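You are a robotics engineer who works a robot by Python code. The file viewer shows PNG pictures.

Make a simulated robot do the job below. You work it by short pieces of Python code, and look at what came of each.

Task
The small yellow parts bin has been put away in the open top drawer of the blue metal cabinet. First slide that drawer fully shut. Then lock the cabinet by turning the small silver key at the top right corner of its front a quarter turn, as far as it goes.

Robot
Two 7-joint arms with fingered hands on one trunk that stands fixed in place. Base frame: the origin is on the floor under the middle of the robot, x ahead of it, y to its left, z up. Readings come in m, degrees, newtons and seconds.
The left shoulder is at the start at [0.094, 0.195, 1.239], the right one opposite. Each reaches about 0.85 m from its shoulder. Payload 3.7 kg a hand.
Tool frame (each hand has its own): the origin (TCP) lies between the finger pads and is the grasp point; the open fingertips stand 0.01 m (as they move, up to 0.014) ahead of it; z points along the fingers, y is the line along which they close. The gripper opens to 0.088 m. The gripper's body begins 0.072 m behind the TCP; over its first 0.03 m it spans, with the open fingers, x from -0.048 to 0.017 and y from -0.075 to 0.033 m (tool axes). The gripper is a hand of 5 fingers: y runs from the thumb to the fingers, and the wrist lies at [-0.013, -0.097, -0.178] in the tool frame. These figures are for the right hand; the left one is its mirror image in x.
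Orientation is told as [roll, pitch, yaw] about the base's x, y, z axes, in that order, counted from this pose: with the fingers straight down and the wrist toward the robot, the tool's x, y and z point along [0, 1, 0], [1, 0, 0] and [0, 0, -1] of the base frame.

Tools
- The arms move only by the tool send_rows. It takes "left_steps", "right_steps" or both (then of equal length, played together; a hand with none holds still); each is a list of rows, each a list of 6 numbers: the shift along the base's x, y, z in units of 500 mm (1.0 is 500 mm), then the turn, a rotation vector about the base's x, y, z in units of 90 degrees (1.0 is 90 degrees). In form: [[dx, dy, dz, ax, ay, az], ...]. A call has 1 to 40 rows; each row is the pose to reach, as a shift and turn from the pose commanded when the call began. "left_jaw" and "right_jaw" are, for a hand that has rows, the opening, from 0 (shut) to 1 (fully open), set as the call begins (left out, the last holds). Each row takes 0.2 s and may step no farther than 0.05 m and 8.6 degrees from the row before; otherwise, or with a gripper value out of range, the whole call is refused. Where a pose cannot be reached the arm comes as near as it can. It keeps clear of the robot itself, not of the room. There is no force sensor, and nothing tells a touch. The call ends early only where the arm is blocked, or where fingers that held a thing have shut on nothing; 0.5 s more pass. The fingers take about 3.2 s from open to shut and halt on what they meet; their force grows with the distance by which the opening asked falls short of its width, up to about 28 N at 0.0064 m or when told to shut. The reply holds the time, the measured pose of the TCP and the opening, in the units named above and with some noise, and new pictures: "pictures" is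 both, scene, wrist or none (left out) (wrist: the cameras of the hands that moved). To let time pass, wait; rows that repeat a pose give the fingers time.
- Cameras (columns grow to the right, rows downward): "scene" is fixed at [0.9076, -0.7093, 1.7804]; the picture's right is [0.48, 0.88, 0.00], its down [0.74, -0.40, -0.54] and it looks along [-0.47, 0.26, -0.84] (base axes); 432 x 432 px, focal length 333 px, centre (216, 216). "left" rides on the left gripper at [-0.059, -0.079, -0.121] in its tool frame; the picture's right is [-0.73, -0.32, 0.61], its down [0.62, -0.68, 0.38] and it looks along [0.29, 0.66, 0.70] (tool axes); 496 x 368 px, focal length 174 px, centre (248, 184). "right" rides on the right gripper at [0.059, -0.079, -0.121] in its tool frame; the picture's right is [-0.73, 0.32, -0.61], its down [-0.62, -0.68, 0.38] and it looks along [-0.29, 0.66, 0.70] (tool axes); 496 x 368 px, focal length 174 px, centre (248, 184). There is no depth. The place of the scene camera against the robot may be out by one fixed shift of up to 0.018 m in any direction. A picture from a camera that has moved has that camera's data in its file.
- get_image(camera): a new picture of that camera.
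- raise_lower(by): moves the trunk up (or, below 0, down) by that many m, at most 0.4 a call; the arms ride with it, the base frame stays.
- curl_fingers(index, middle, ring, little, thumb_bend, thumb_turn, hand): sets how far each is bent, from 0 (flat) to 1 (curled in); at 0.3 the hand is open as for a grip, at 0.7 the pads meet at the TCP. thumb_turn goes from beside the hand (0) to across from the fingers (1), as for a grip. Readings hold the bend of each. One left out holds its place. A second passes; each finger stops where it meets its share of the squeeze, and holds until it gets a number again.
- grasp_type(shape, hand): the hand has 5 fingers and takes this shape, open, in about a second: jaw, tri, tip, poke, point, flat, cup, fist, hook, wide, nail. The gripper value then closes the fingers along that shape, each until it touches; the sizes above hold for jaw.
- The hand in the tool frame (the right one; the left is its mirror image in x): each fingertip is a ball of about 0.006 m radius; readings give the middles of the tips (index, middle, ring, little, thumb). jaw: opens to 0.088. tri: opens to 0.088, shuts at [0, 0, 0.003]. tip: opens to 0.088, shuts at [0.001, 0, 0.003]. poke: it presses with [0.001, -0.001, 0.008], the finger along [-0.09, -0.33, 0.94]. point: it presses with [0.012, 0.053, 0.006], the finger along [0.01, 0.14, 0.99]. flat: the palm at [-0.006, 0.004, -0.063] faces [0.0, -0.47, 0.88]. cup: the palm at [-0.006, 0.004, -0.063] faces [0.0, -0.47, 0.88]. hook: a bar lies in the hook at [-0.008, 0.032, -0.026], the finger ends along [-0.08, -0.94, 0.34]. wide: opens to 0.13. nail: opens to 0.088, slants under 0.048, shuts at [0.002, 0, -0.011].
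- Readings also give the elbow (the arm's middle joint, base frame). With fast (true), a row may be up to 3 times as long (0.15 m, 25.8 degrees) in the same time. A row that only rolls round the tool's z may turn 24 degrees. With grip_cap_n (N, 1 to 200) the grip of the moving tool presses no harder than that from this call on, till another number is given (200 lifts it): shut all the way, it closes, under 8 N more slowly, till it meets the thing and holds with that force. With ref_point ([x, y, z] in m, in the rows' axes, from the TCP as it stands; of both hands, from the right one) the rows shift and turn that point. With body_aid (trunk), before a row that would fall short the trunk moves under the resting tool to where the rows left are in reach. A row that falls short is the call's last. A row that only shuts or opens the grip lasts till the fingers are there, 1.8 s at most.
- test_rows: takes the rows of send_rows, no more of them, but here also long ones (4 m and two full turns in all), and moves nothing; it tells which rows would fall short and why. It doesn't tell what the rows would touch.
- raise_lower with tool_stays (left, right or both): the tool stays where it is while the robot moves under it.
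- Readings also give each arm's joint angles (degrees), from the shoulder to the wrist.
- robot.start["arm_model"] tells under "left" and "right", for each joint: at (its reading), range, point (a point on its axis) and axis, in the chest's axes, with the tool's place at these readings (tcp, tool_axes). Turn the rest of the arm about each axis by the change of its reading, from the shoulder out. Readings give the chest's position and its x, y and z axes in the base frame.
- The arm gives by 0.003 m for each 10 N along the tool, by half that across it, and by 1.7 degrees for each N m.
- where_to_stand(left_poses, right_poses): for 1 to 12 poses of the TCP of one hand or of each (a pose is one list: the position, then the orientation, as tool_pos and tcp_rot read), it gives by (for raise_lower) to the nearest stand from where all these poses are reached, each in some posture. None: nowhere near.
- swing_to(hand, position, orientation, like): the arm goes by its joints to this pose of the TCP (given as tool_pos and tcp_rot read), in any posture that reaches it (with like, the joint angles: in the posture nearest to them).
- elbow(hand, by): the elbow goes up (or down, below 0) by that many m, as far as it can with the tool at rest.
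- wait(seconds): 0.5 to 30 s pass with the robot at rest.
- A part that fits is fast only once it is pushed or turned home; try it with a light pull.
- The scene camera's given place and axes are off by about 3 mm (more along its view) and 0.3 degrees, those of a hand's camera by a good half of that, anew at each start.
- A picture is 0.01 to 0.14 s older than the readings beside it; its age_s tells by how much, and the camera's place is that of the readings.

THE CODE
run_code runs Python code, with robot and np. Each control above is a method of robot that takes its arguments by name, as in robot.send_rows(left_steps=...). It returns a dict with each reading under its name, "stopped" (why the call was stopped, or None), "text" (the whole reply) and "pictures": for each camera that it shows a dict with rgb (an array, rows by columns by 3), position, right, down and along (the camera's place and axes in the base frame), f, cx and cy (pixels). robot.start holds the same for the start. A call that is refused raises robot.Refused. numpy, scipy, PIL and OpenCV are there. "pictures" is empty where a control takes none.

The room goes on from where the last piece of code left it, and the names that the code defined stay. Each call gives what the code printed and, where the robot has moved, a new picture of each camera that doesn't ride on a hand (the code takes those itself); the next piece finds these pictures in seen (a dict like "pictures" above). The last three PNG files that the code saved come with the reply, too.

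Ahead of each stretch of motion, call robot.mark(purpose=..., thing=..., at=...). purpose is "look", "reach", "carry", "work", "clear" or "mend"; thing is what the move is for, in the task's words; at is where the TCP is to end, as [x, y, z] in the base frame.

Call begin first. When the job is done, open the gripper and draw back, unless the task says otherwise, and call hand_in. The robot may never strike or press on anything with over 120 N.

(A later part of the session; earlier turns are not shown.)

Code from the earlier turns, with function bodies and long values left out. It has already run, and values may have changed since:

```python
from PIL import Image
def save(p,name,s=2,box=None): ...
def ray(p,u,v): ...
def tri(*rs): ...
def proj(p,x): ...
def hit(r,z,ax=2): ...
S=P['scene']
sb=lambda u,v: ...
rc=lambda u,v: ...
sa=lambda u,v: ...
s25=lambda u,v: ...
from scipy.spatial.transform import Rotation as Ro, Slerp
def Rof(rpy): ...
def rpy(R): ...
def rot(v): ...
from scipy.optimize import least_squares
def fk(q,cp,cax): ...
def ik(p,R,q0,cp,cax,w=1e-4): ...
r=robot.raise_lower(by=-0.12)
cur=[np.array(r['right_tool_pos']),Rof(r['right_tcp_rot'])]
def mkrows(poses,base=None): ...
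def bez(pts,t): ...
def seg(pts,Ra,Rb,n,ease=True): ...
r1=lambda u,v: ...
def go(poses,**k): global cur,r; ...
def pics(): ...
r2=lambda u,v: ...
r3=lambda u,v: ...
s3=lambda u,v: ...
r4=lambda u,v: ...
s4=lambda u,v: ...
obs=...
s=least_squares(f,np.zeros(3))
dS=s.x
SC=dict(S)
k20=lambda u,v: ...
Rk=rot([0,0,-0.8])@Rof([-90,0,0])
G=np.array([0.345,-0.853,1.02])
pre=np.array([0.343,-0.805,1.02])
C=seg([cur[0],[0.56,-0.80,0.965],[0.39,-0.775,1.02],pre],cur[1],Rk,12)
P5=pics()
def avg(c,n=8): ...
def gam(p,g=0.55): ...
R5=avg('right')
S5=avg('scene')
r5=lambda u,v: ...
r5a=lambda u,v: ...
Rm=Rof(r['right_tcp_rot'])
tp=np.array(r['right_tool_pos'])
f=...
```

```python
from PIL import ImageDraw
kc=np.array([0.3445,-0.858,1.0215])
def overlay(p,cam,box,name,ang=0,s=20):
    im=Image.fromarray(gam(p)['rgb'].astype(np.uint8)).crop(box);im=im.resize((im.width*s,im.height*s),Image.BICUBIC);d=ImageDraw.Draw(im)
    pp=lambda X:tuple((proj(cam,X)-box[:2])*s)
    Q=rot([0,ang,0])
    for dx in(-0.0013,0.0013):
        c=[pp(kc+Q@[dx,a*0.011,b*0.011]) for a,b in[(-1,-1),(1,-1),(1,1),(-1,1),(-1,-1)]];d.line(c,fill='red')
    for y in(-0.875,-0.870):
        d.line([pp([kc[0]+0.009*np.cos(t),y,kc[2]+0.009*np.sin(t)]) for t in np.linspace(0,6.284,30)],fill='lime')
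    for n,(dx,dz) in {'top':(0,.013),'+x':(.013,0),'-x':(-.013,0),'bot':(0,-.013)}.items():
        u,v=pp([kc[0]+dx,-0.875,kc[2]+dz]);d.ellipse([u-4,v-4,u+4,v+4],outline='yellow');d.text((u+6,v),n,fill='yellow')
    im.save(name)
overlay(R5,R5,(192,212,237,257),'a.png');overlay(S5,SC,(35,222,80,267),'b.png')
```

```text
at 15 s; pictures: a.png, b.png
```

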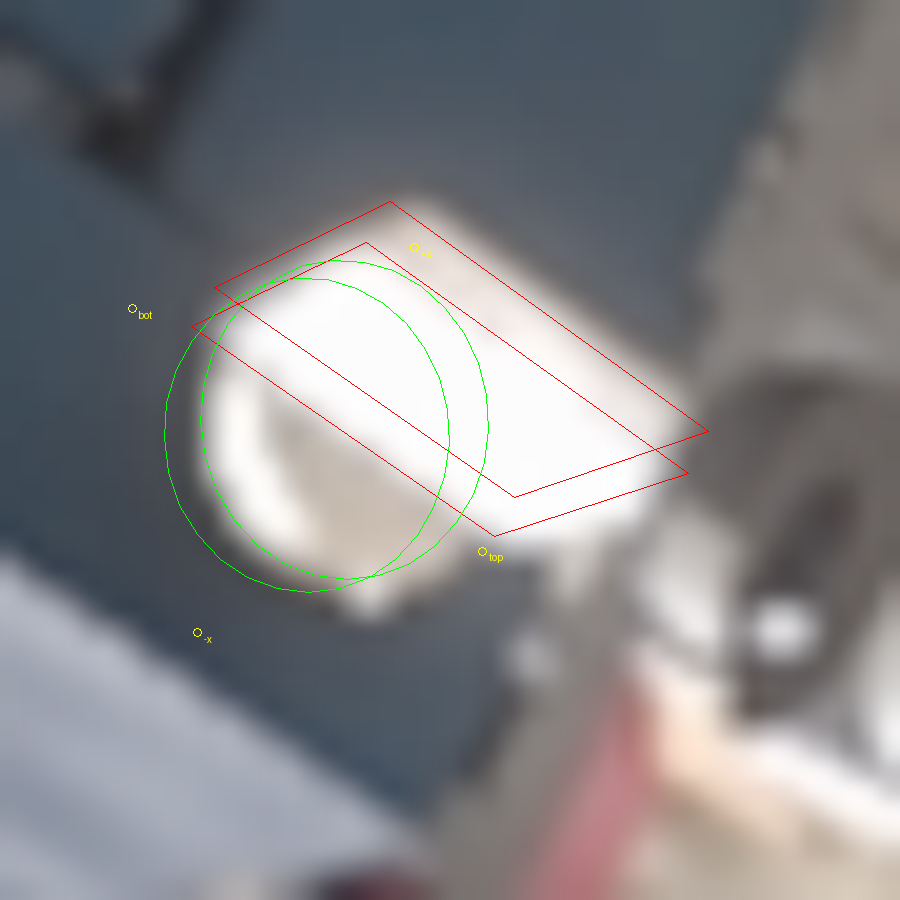

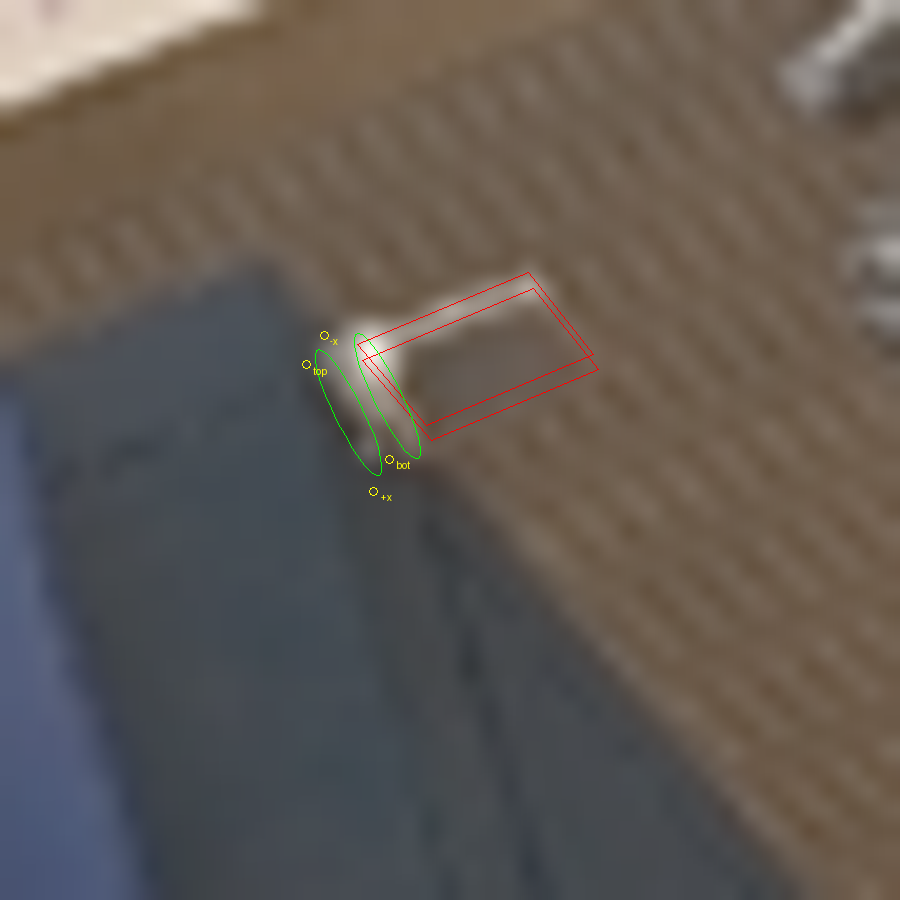

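```python
def meas(n=8):
    rs=[robot.get_image(camera='right') for i in range(n)]
    if 'right_tool_pos' not in rs[0]: return np.array(r['right_tool_pos']),Rof(r['right_tcp_rot'])
    return np.mean([q['right_tool_pos'] for q in rs],0),Ro.from_matrix([Rof(q['right_tcp_rot']) for q in rs]).mean().as_matrix()
cur=list(meas());print(cur[0],rpy(cur[1]))
G=np.array([0.3445,-0.8562,1.0203])
robot.mark(purpose="reach",thing="small silver key",at=list(G))
go(seg([cur[0],G],cur[1],Rk,5),right_jaw=0.2)
R6=avg('right');S6=avg('scene');print(meas()[0])
overlay(R6,R6,(212,195,262,245),'a.png',s=18);overlay(S6,SC,(35,217,85,267),'b.png',s=18)
```

```text
[ 0.3455 -0.803   1.0192] [-89.9   0.4  -0.6]
clock: 16.0
right_tool_pos: [0.3429, -0.858, 1.0196]
right_tcp_rot: [-90.2, -0.1, -1.2]
right_width: 0.0175
right_shape: jaw
right_bend: [0.62, 0.62, 0.62, 0.62, 0.62, 1.0]
right_fingertips: [[0.005, 0.0138, 0.0021], [-0.0088, 0.0142, 0.0031], [-0.0237, 0.0147, 0.0003], [-0.0357, 0.0171, -0.01], [-0.0002, -0.0155, 0.0017]]
right_joint angles: [24.3, 123.5, -78.9, 90.5, -34.9, -59.8, 104.1]
right_elbow: [0.2125, -0.4881, 1.2726]
right joints allow a turn about the tool's z of: [130.0, -340.0]
trunk travel left (down, up): [-0.138, 0.278]
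chest position: [0.1747, -0.0003, 1.1233]
chest axes: [[0.8754, 0.0, -0.4833], [0.0, 1.0, 0.0001], [0.4833, 0.0, 0.8754]]
stopped None cmd [ 0.3445 -0.8562  1.0203] [-90.    0.   -0.8]
[ 0.3429 -0.858   1.0196]
at 16 s; pictures: scene, a.png, b.png
```

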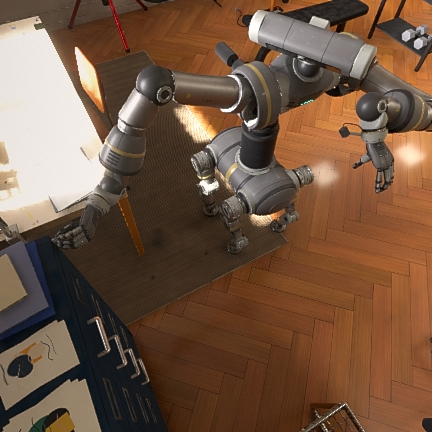

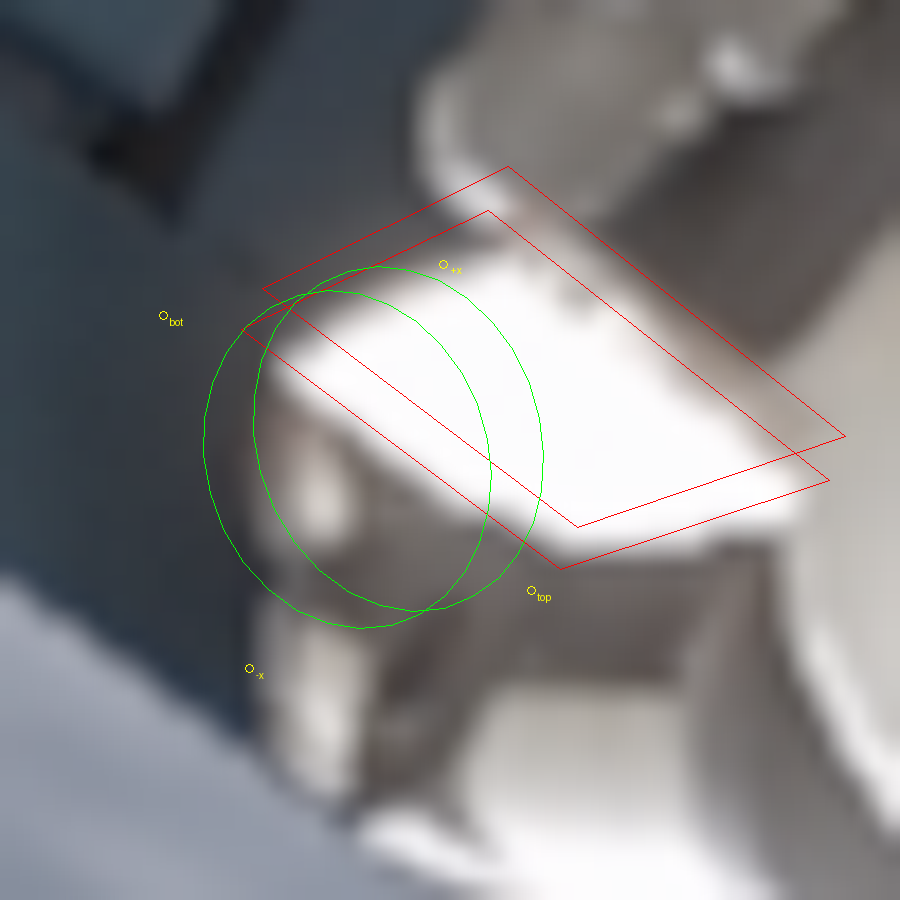

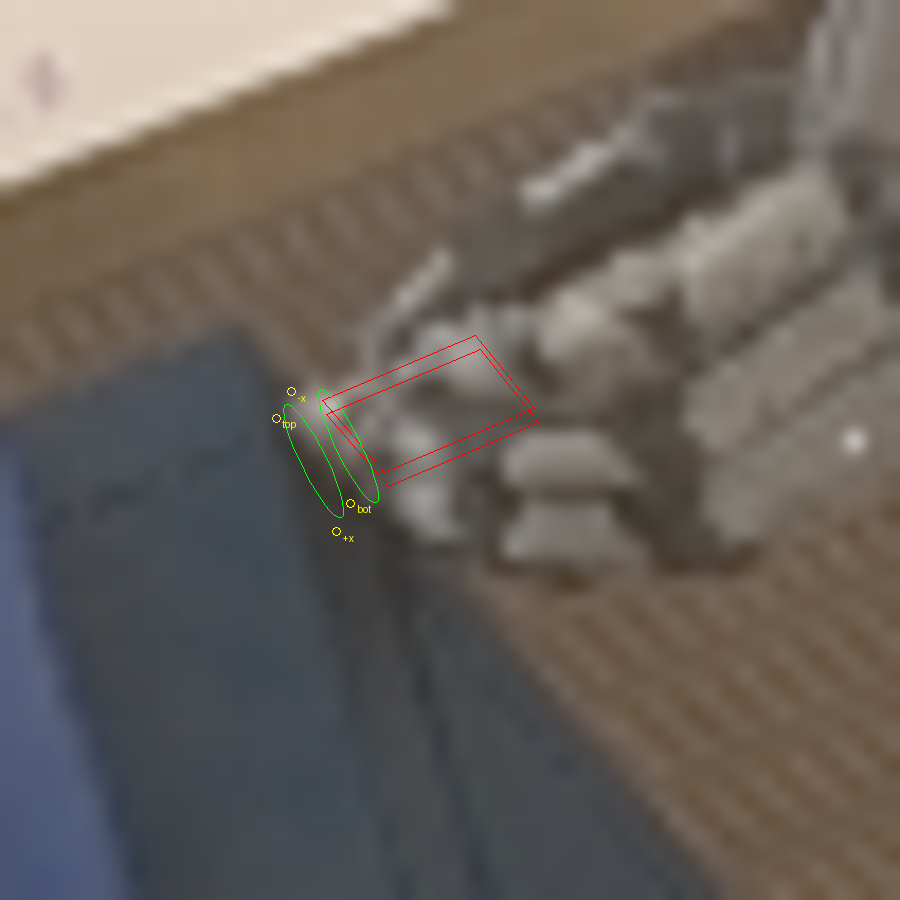

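```python
cur=list(meas())
G=np.array([0.3445,-0.857,1.0203])
robot.mark(purpose="reach",thing="small silver key",at=list(G))
go([(G,Rk)],right_jaw=0.0)
R7=avg('right');S7=avg('scene')
overlay(R7,R7,(212,195,262,245),'a.png',s=18);save(R7,'b.png',6,(170,140,330,280))
```

```text
clock: 16.7
right_tool_pos: [0.3461, -0.8566, 1.022]
right_tcp_rot: [-89.7, -0.3, -0.8]
right_width: 0.005
right_shape: jaw
right_bend: [0.68, 0.69, 0.68, 0.68, 0.66, 1.0]
right_fingertips: [[0.0056, 0.0083, 0.0041], [-0.0094, 0.0072, 0.0043], [-0.0229, 0.0087, -0.0005], [-0.0359, 0.0095, -0.0097], [0.0005, -0.0114, 0.0023]]
right_joint angles: [24.5, 123.8, -79.0, 90.7, -35.5, -59.5, 104.8]
right_elbow: [0.2115, -0.4873, 1.2748]
right joints allow a turn about the tool's z of: [130.0, -340.0]
trunk travel left (down, up): [-0.138, 0.278]
chest position: [0.1746, -0.0002, 1.1233]
chest axes: [[0.8755, 0.0, -0.4832], [0.0, 1.0, 0.0], [0.4832, 0.0, 0.8755]]
stopped None cmd [ 0.3445 -0.857   1.0203] [-90.    0.   -0.8]
at 17 s; pictures: scene, a.png, b.png
```

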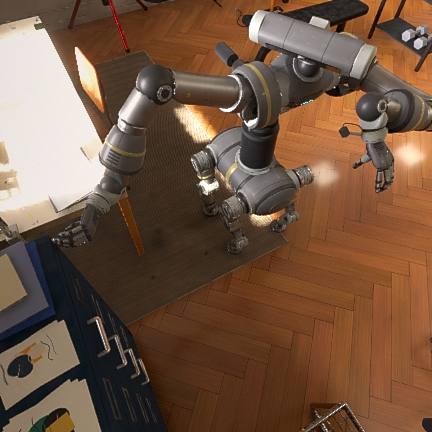

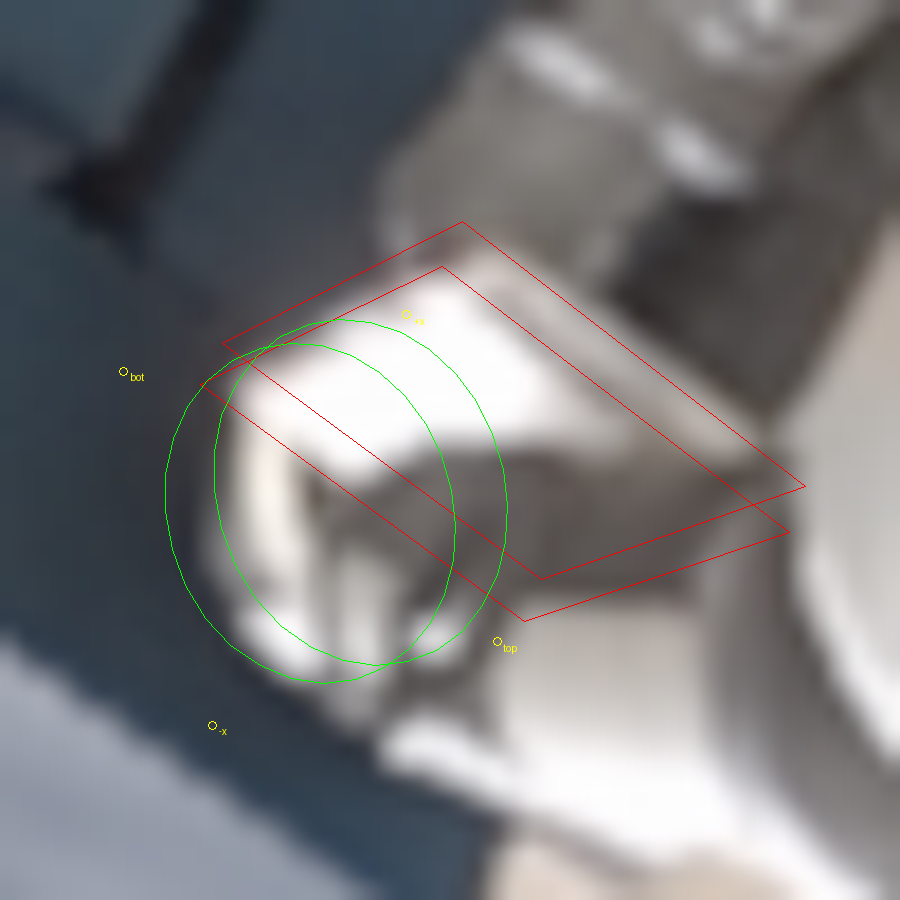

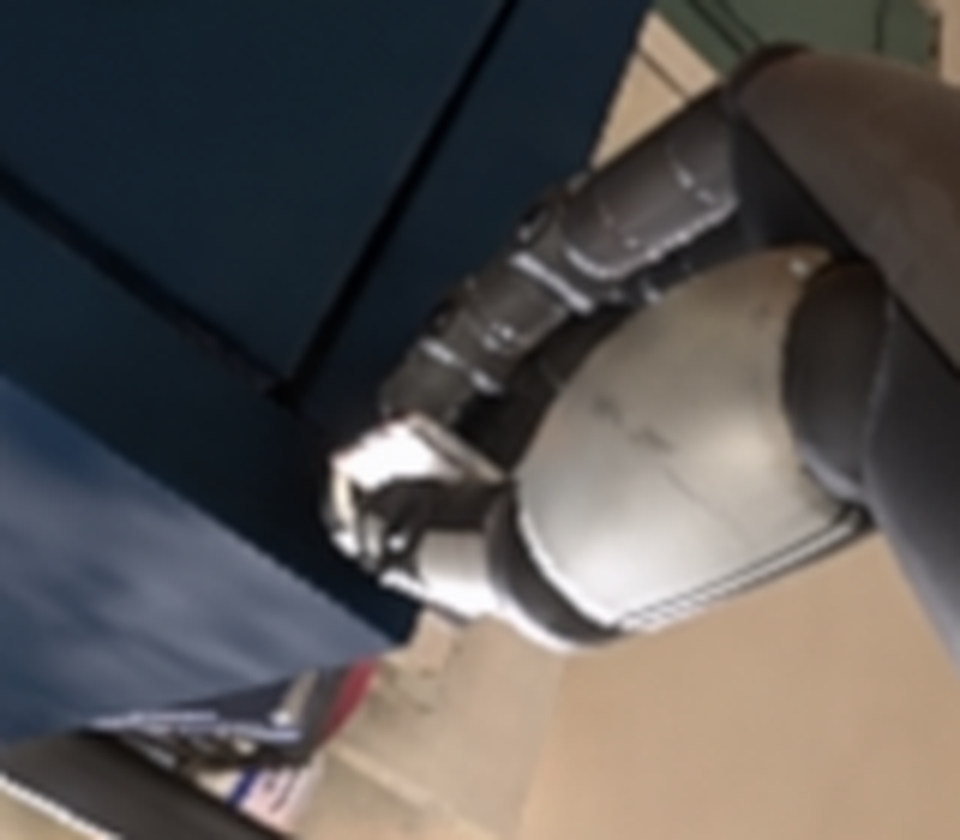

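```python
Gc=cur[0].copy();Rc=cur[1].copy();piv=Gc+[-0.0012,0,0.001];axz=Rc[:,2]
def turn(a):
    Q=rot(axz*a);return (piv+Q@(Gc-piv),Q@Rc)
print(robot.test_rows(right_steps=mkrows([turn(a) for a in range(7,113,7)]))['text'])
robot.mark(purpose="work",thing="small silver key",at=list(turn(90)[0]))
go([turn(a) for a in(4,9,14)])
R8=avg('right');S8=avg('scene')
overlay(R8,R8,(212,195,262,245),'a.png',s=18,ang=-14);overlay(R8,R8,(212,195,262,245),'c.png',s=18,ang=0);save(R8,'b.png',6,(170,140,330,280))
```

```text
every row is in reach
right fingertips at the last pose, as now bent (base frame): [[0.347, -0.861, 1.032], [0.335, -0.861, 1.026], [0.321, -0.856, 1.023], [0.309, -0.846, 1.018], [0.35, -0.859, 1.013]]
clock: 17.8
right_tool_pos: [0.3441, -0.8574, 1.0202]
right_tcp_rot: [-89.8, -14.1, -0.5]
right_width: 0.0004
right_shape: jaw
right_bend: [0.71, 0.71, 0.72, 0.72, 0.68, 1.0]
right_fingertips: [[0.0034, 0.0026, 0.0018], [-0.0069, 0.0049, 0.0029], [-0.0224, 0.0003, -0.0001], [-0.0346, 0.0011, -0.0095], [-0.0016, -0.0073, 0.0013]]
right_joint angles: [29.6, 120.1, -80.5, 89.3, -34.5, -67.5, 111.0]
right_elbow: [0.1959, -0.4988, 1.2504]
right joints allow a turn about the tool's z of: [110.0, -360.0]
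trunk travel left (down, up): [-0.138, 0.278]
chest position: [0.1758, 0.0004, 1.1228]
chest axes: [[0.8739, 0.0, -0.4861], [0.0, 1.0, 0.0], [0.4861, 0.0, 0.8739]]
stopped None cmd [ 0.3447 -0.857   1.0206] [-90.  -14.   -0.8]
at 18 s; pictures: scene, a.png, c.png, b.png
```

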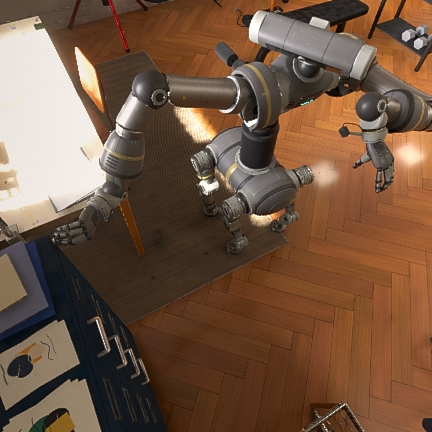

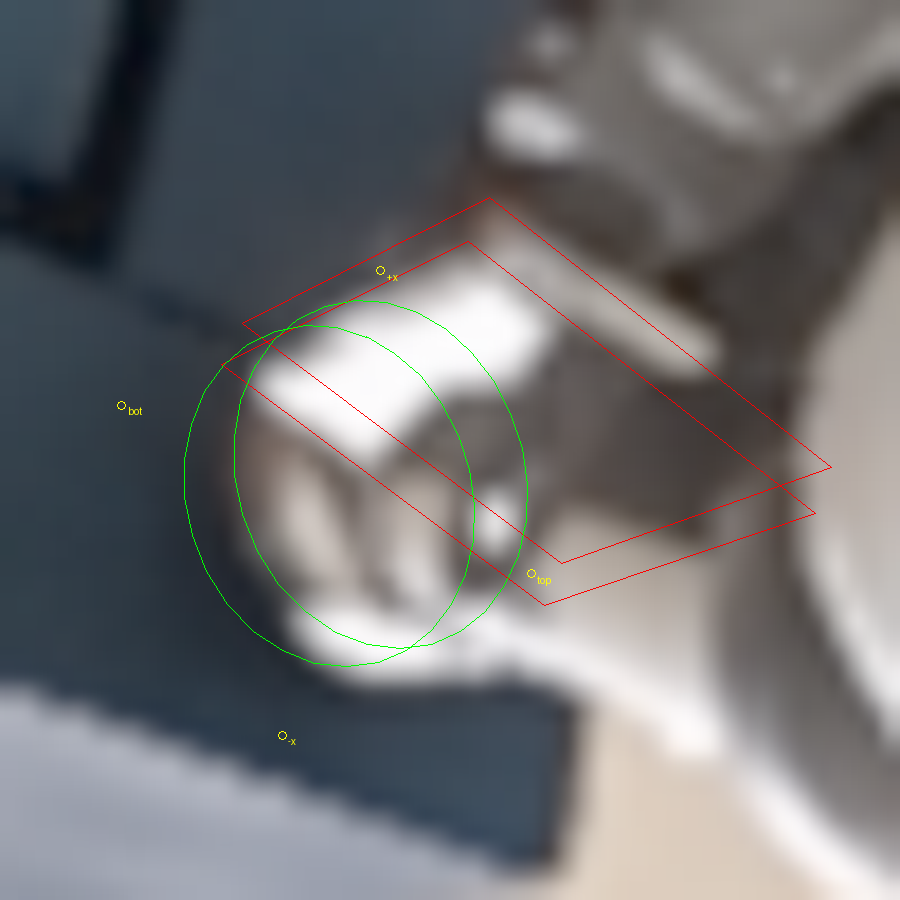

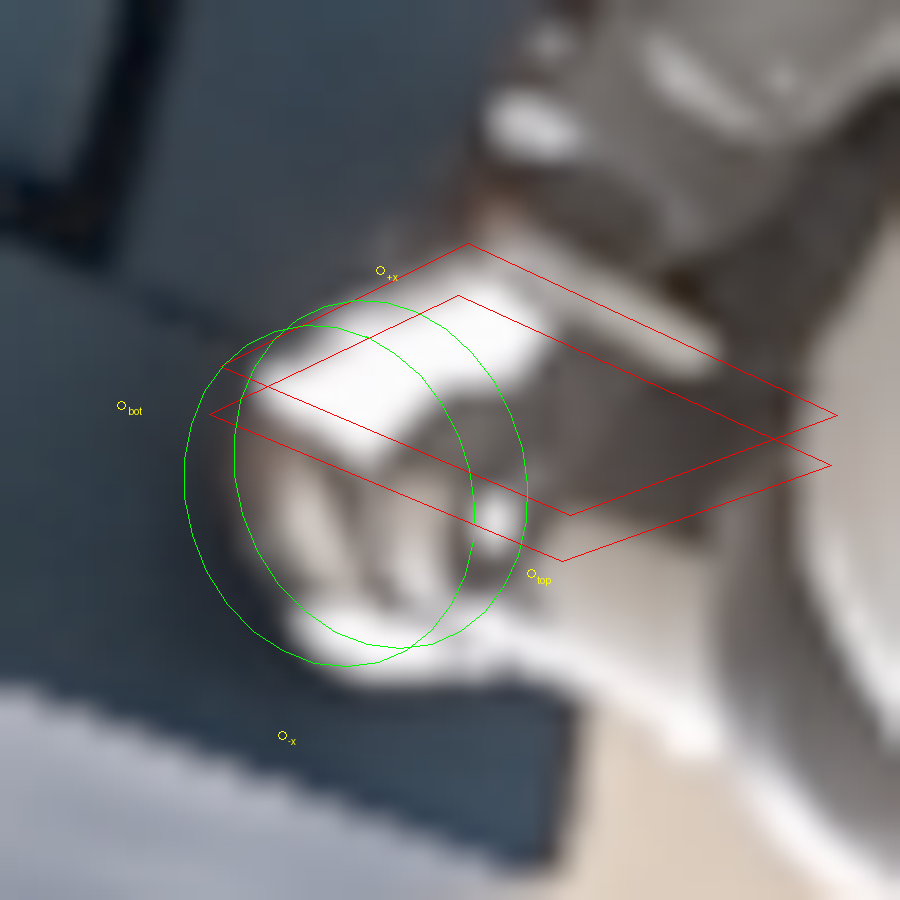

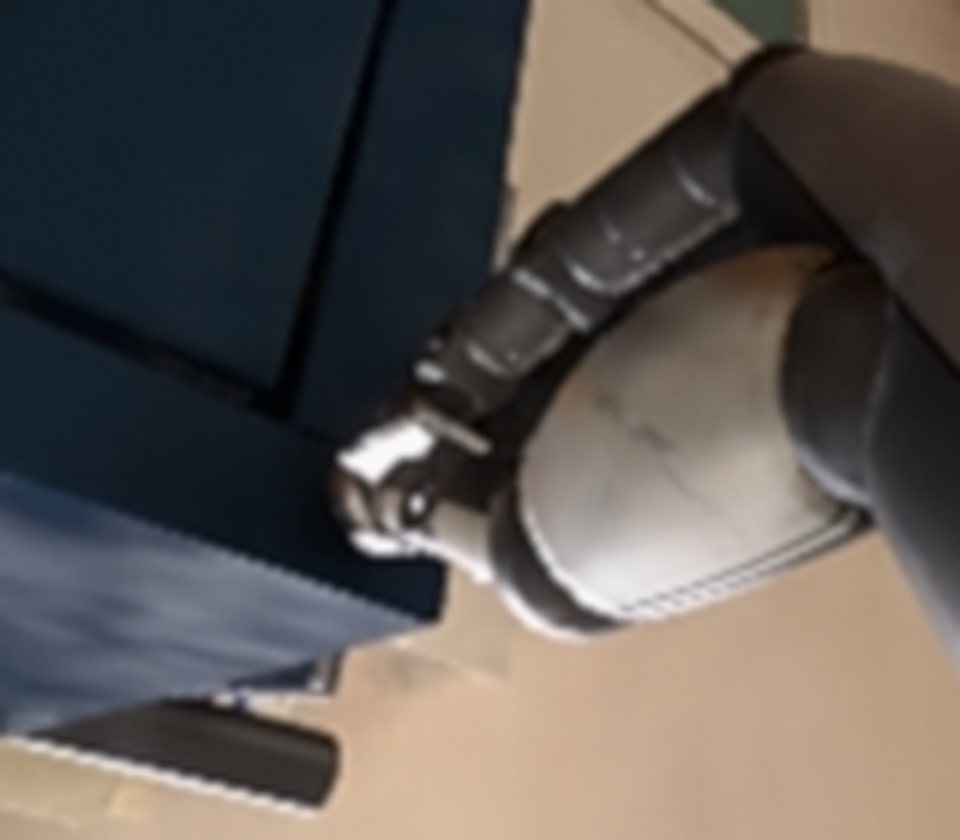

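```python
go([turn(a) for a in(19,25,30)])
R9=avg('right')
overlay(R9,R9,(212,195,262,245),'a.png',s=18,ang=-24);overlay(R9,R9,(212,195,262,245),'c.png',s=18,ang=-8);save(R9,'b.png',6,(170,140,330,280))
```

```text
clock: 18.6
right_tool_pos: [0.3443, -0.8575, 1.0204]
right_tcp_rot: [-90.2, -29.9, -0.6]
right_width: 0.0007
right_shape: jaw
right_bend: [0.71, 0.7, 0.72, 0.72, 0.68, 1.0]
right_fingertips: [[0.0042, 0.0032, 0.0023], [-0.0079, 0.0047, 0.0034], [-0.0224, 0.0003, -0.0001], [-0.0346, 0.0011, -0.0095], [-0.0016, -0.0073, 0.0013]]
right_joint angles: [35.6, 115.7, -81.6, 87.3, -32.3, -75.7, 117.4]
right_elbow: [0.1854, -0.5103, 1.23]
right joints allow a turn about the tool's z of: [100.0, -360.0]
trunk travel left (down, up): [-0.138, 0.278]
chest position: [0.1758, 0.0003, 1.1228]
chest axes: [[0.8739, 0.0001, -0.4861], [0.0, 1.0, 0.0001], [0.4861, -0.0001, 0.8739]]
stopped None cmd [ 0.3448 -0.857   1.021 ] [-90.  -30.   -0.8]
at 19 s; pictures: scene, a.png, c.png, b.png
```

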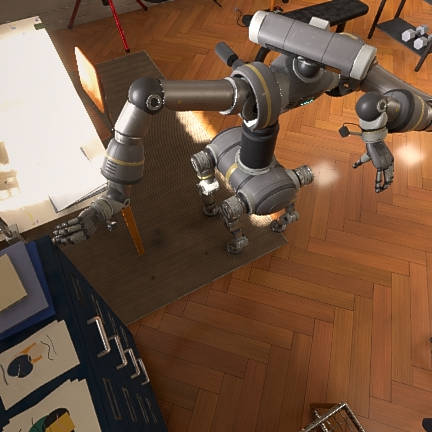

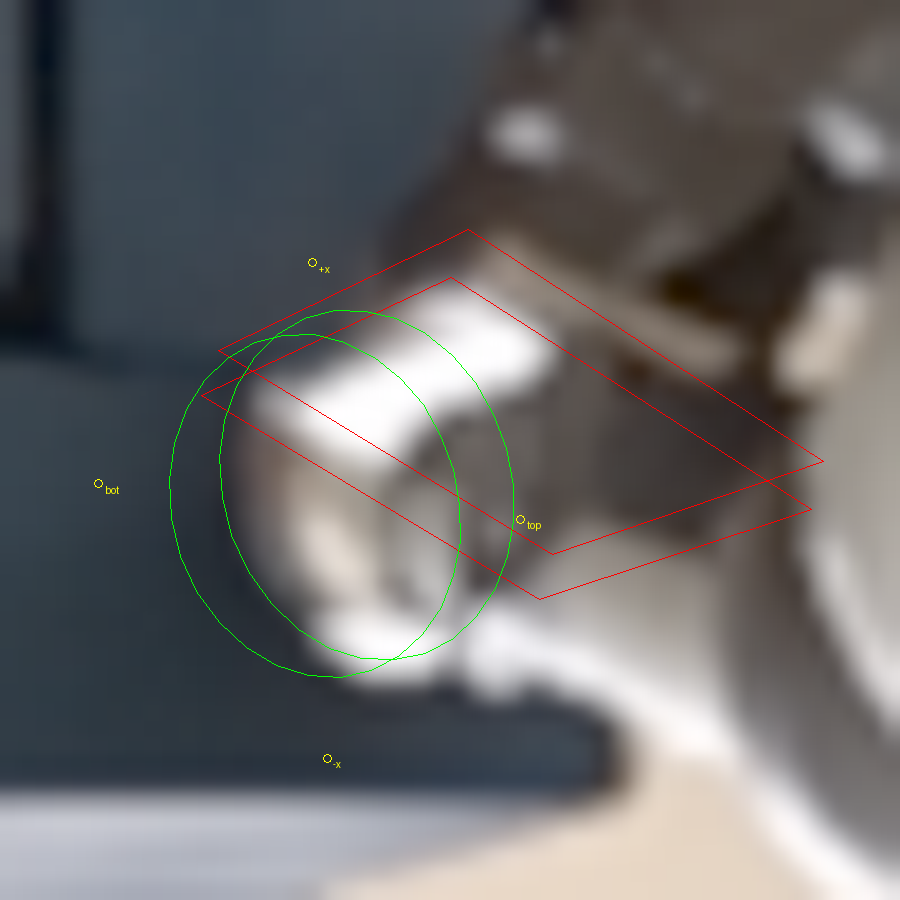

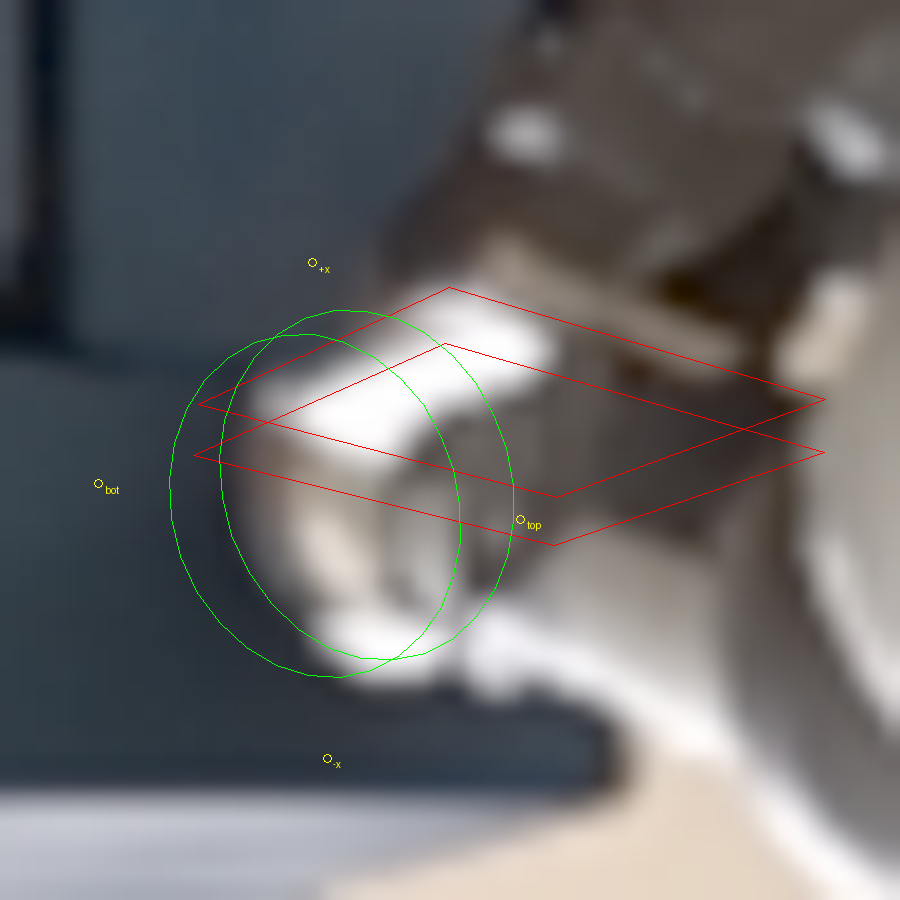

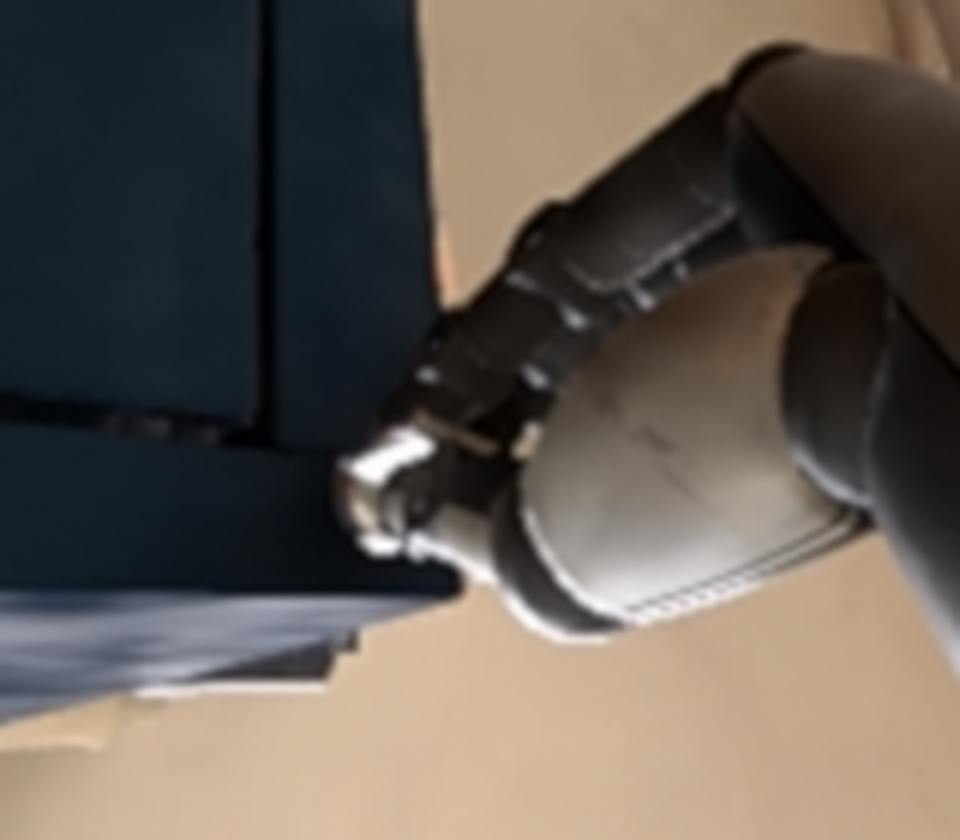

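```python
T=[turn(a) for a in(36,43,50,57,64,71,78,84,90,94,98)]
t=robot.test_rows(right_steps=mkrows(T))['text'];assert 'every row' in t,t
go(T)
R10=avg('right')
overlay(R10,R10,(212,195,262,245),'a.png',s=18,ang=-90);save(R10,'b.png',6,(170,140,330,280));save(gam(avg('scene')),'c.png',10,(30,205,120,295))
```

```text
clock: 21.3
right_tool_pos: [0.3457, -0.8573, 1.0215]
right_tcp_rot: [91.9, -81.9, 177.7]
right_width: 0.0
right_shape: jaw
right_bend: [0.71, 0.7, 0.72, 0.72, 0.68, 1.0]
right_fingertips: [[0.0052, 0.0026, 0.0031], [-0.01, 0.0052, 0.0031], [-0.0224, 0.0003, -0.0001], [-0.0346, 0.0011, -0.0095], [0.0003, -0.0059, 0.0004]]
right_joint angles: [55.5, 99.7, -80.2, 75.6, -15.0, -99.6, 153.3]
right_elbow: [0.1862, -0.5258, 1.1392]
right joints allow a turn about the tool's z of: [30.0, -360.0]
trunk travel left (down, up): [-0.138, 0.278]
chest position: [0.1762, 0.0004, 1.1227]
chest axes: [[0.8737, 0.0001, -0.4864], [0.0, 1.0, 0.0], [0.4864, 0.0, 0.8737]]
stopped None cmd [ 0.3441 -0.857   1.0226] [ 90.  -82.  179.2]
at 21 s; pictures: scene, a.png, b.png, c.png
```

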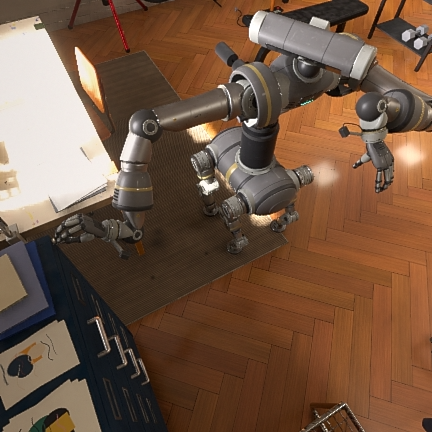

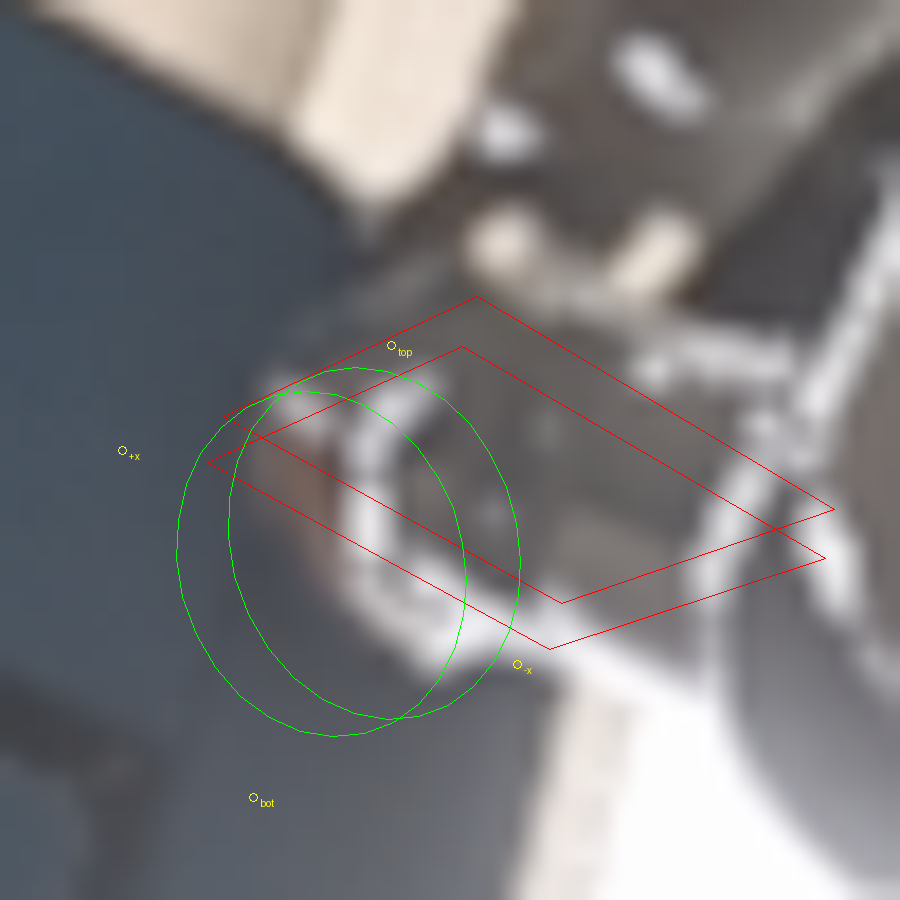

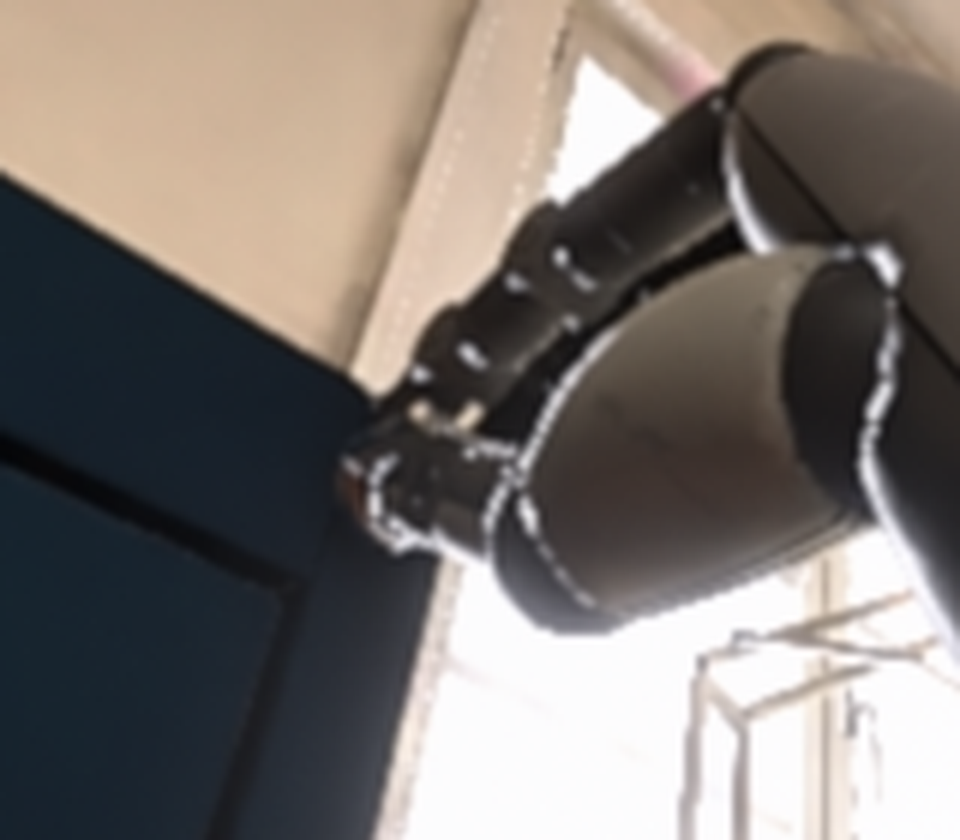

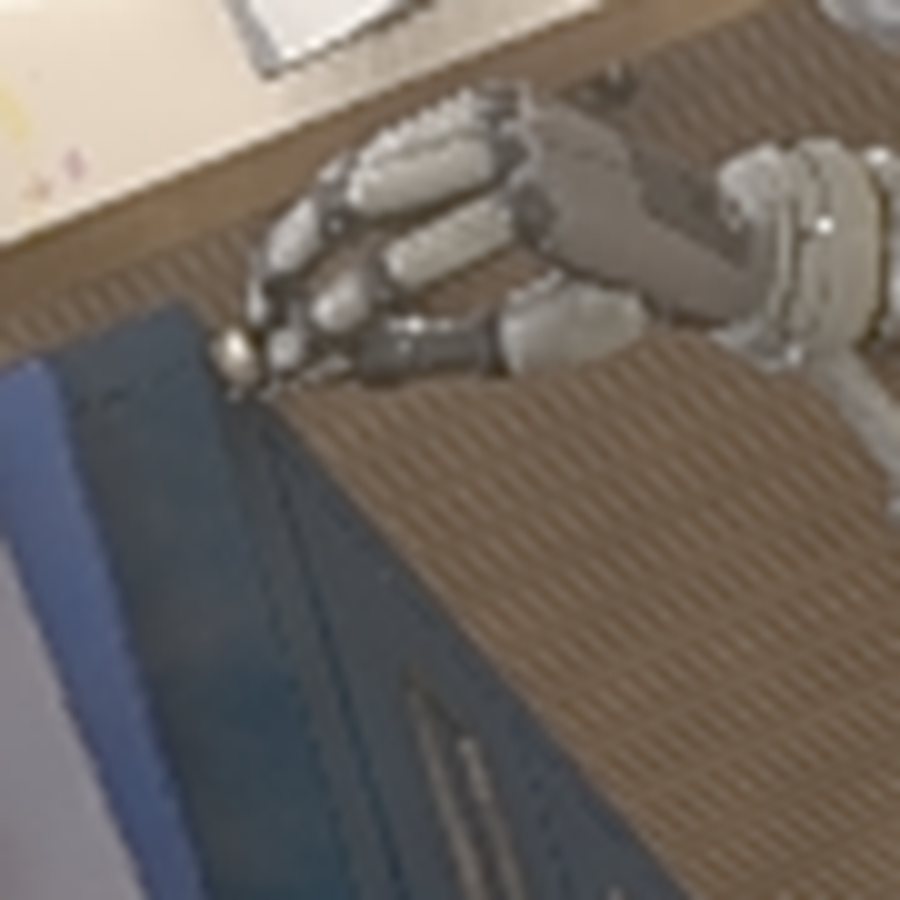

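```python
go([turn(a) for a in(101,104,106)])
R11=avg('right')
overlay(R11,R11,(212,195,262,245),'a.png',s=18,ang=-90);save(R11,'b.png',6,(170,140,330,280));save(gam(avg('scene')),'c.png',10,(30,205,120,295))
```

```text
clock: 22.3
right_tool_pos: [0.3468, -0.8578, 1.0232]
right_tcp_rot: [91.1, -74.2, 178.4]
right_width: 0.0
right_shape: jaw
right_bend: [0.71, 0.69, 0.72, 0.72, 0.68, 1.0]
right_fingertips: [[0.0052, 0.0029, 0.0018], [-0.0109, 0.0079, 0.0043], [-0.0224, 0.0003, -0.0001], [-0.0346, 0.0011, -0.0095], [-0.0021, -0.0055, 0.0001]]
right_joint angles: [57.4, 98.3, -79.1, 74.2, -12.4, -100.9, 157.6]
right_elbow: [0.1904, -0.5296, 1.1337]
right joints allow a turn about the tool's z of: [20.0, -360.0]
trunk travel left (down, up): [-0.138, 0.278]
chest position: [0.1762, 0.0004, 1.1227]
chest axes: [[0.8737, 0.0, -0.4864], [0.0, 1.0, 0.0], [0.4864, 0.0, 0.8737]]
stopped None cmd [ 0.3439 -0.857   1.0227] [ 90.  -74.  179.2]
at 22 s; pictures: scene, a.png, b.png, c.png
```

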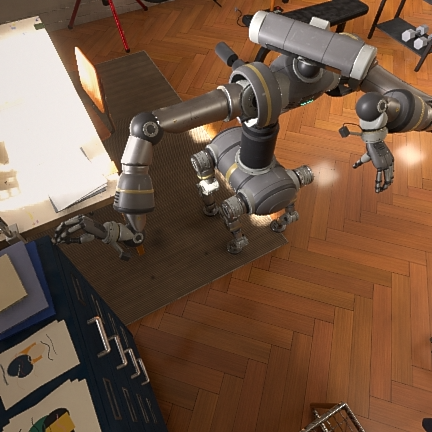

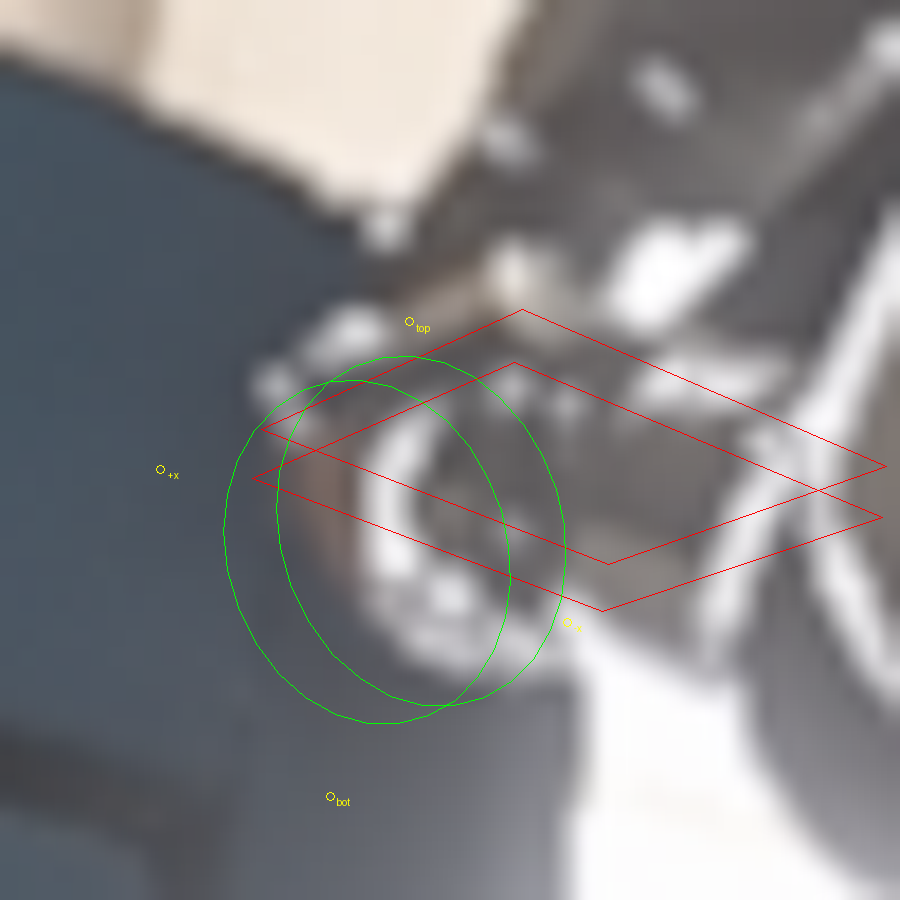

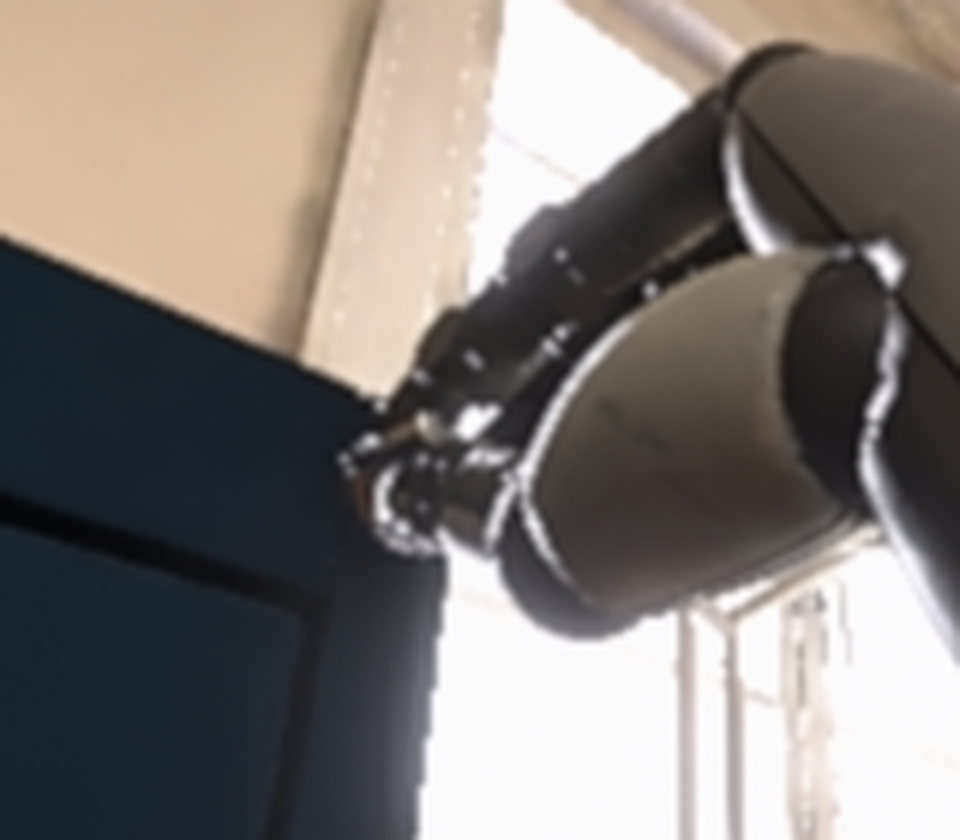

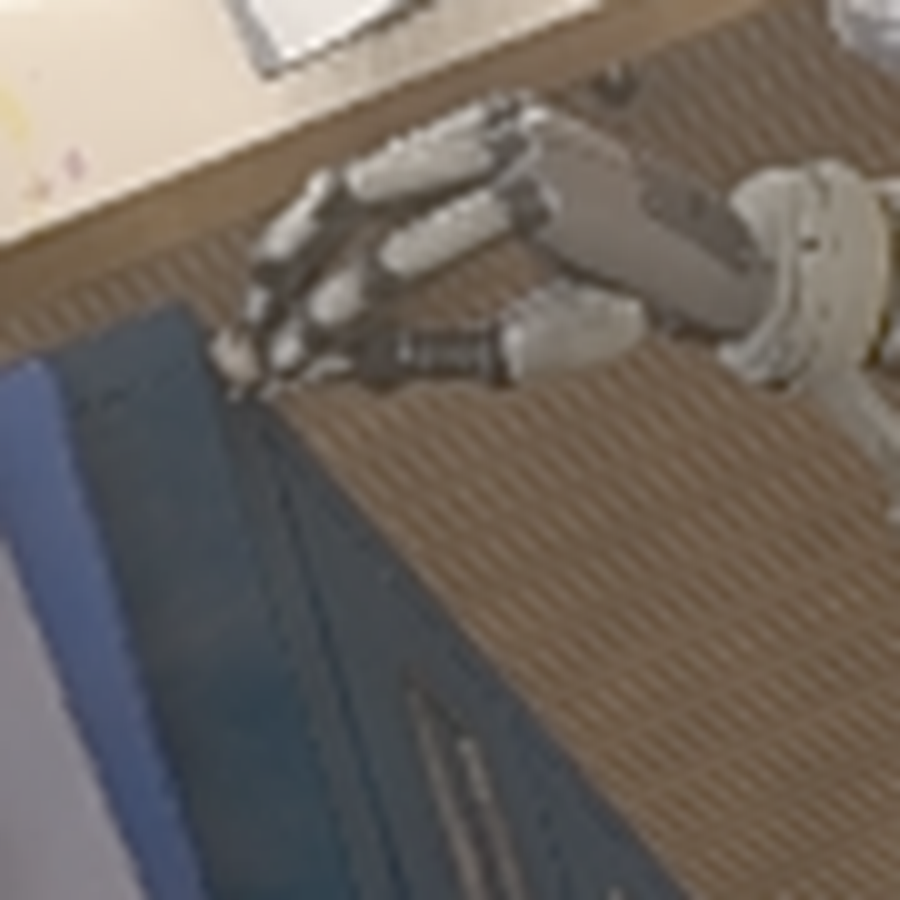

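```python
robot.mark(purpose="clear",thing="small silver key",at=[0.344,-0.745,1.025])
go([(cur[0].copy(),cur[1].copy())],right_jaw=0.45)
R12=avg('right');S12=avg('scene')
overlay(R12,R12,(212,195,262,245),'a.png',s=18,ang=-90);save(R12,'b.png',6,(170,140,330,280));overlay(S12,SC,(35,217,85,267),'c.png',s=18,ang=-90)
```

```text
clock: 24.1
right_tool_pos: [0.3469, -0.8577, 1.0231]
right_tcp_rot: [90.6, -73.7, 178.7]
right_width: 0.0399
right_shape: jaw
right_bend: [0.52, 0.52, 0.52, 0.52, 0.51, 1.0]
right_fingertips: [[0.0048, 0.0258, 0.0027], [-0.0091, 0.0262, 0.0037], [-0.0231, 0.0262, 0.0006], [-0.0362, 0.0278, -0.0106], [0.0001, -0.0261, 0.0015]]
right_joint angles: [57.5, 98.2, -79.1, 74.3, -12.2, -101.0, 157.7]
right_elbow: [0.1904, -0.5296, 1.1337]
right joints allow a turn about the tool's z of: [20.0, -360.0]
trunk travel left (down, up): [-0.138, 0.278]
chest position: [0.1762, 0.0004, 1.1227]
chest axes: [[0.8737, 0.0, -0.4865], [0.0, 1.0, 0.0], [0.4865, 0.0, 0.8737]]
stopped None cmd [ 0.3439 -0.857   1.0227] [ 90.  -74.  179.2]
at 24 s; pictures: scene, a.png, b.png, c.png
```

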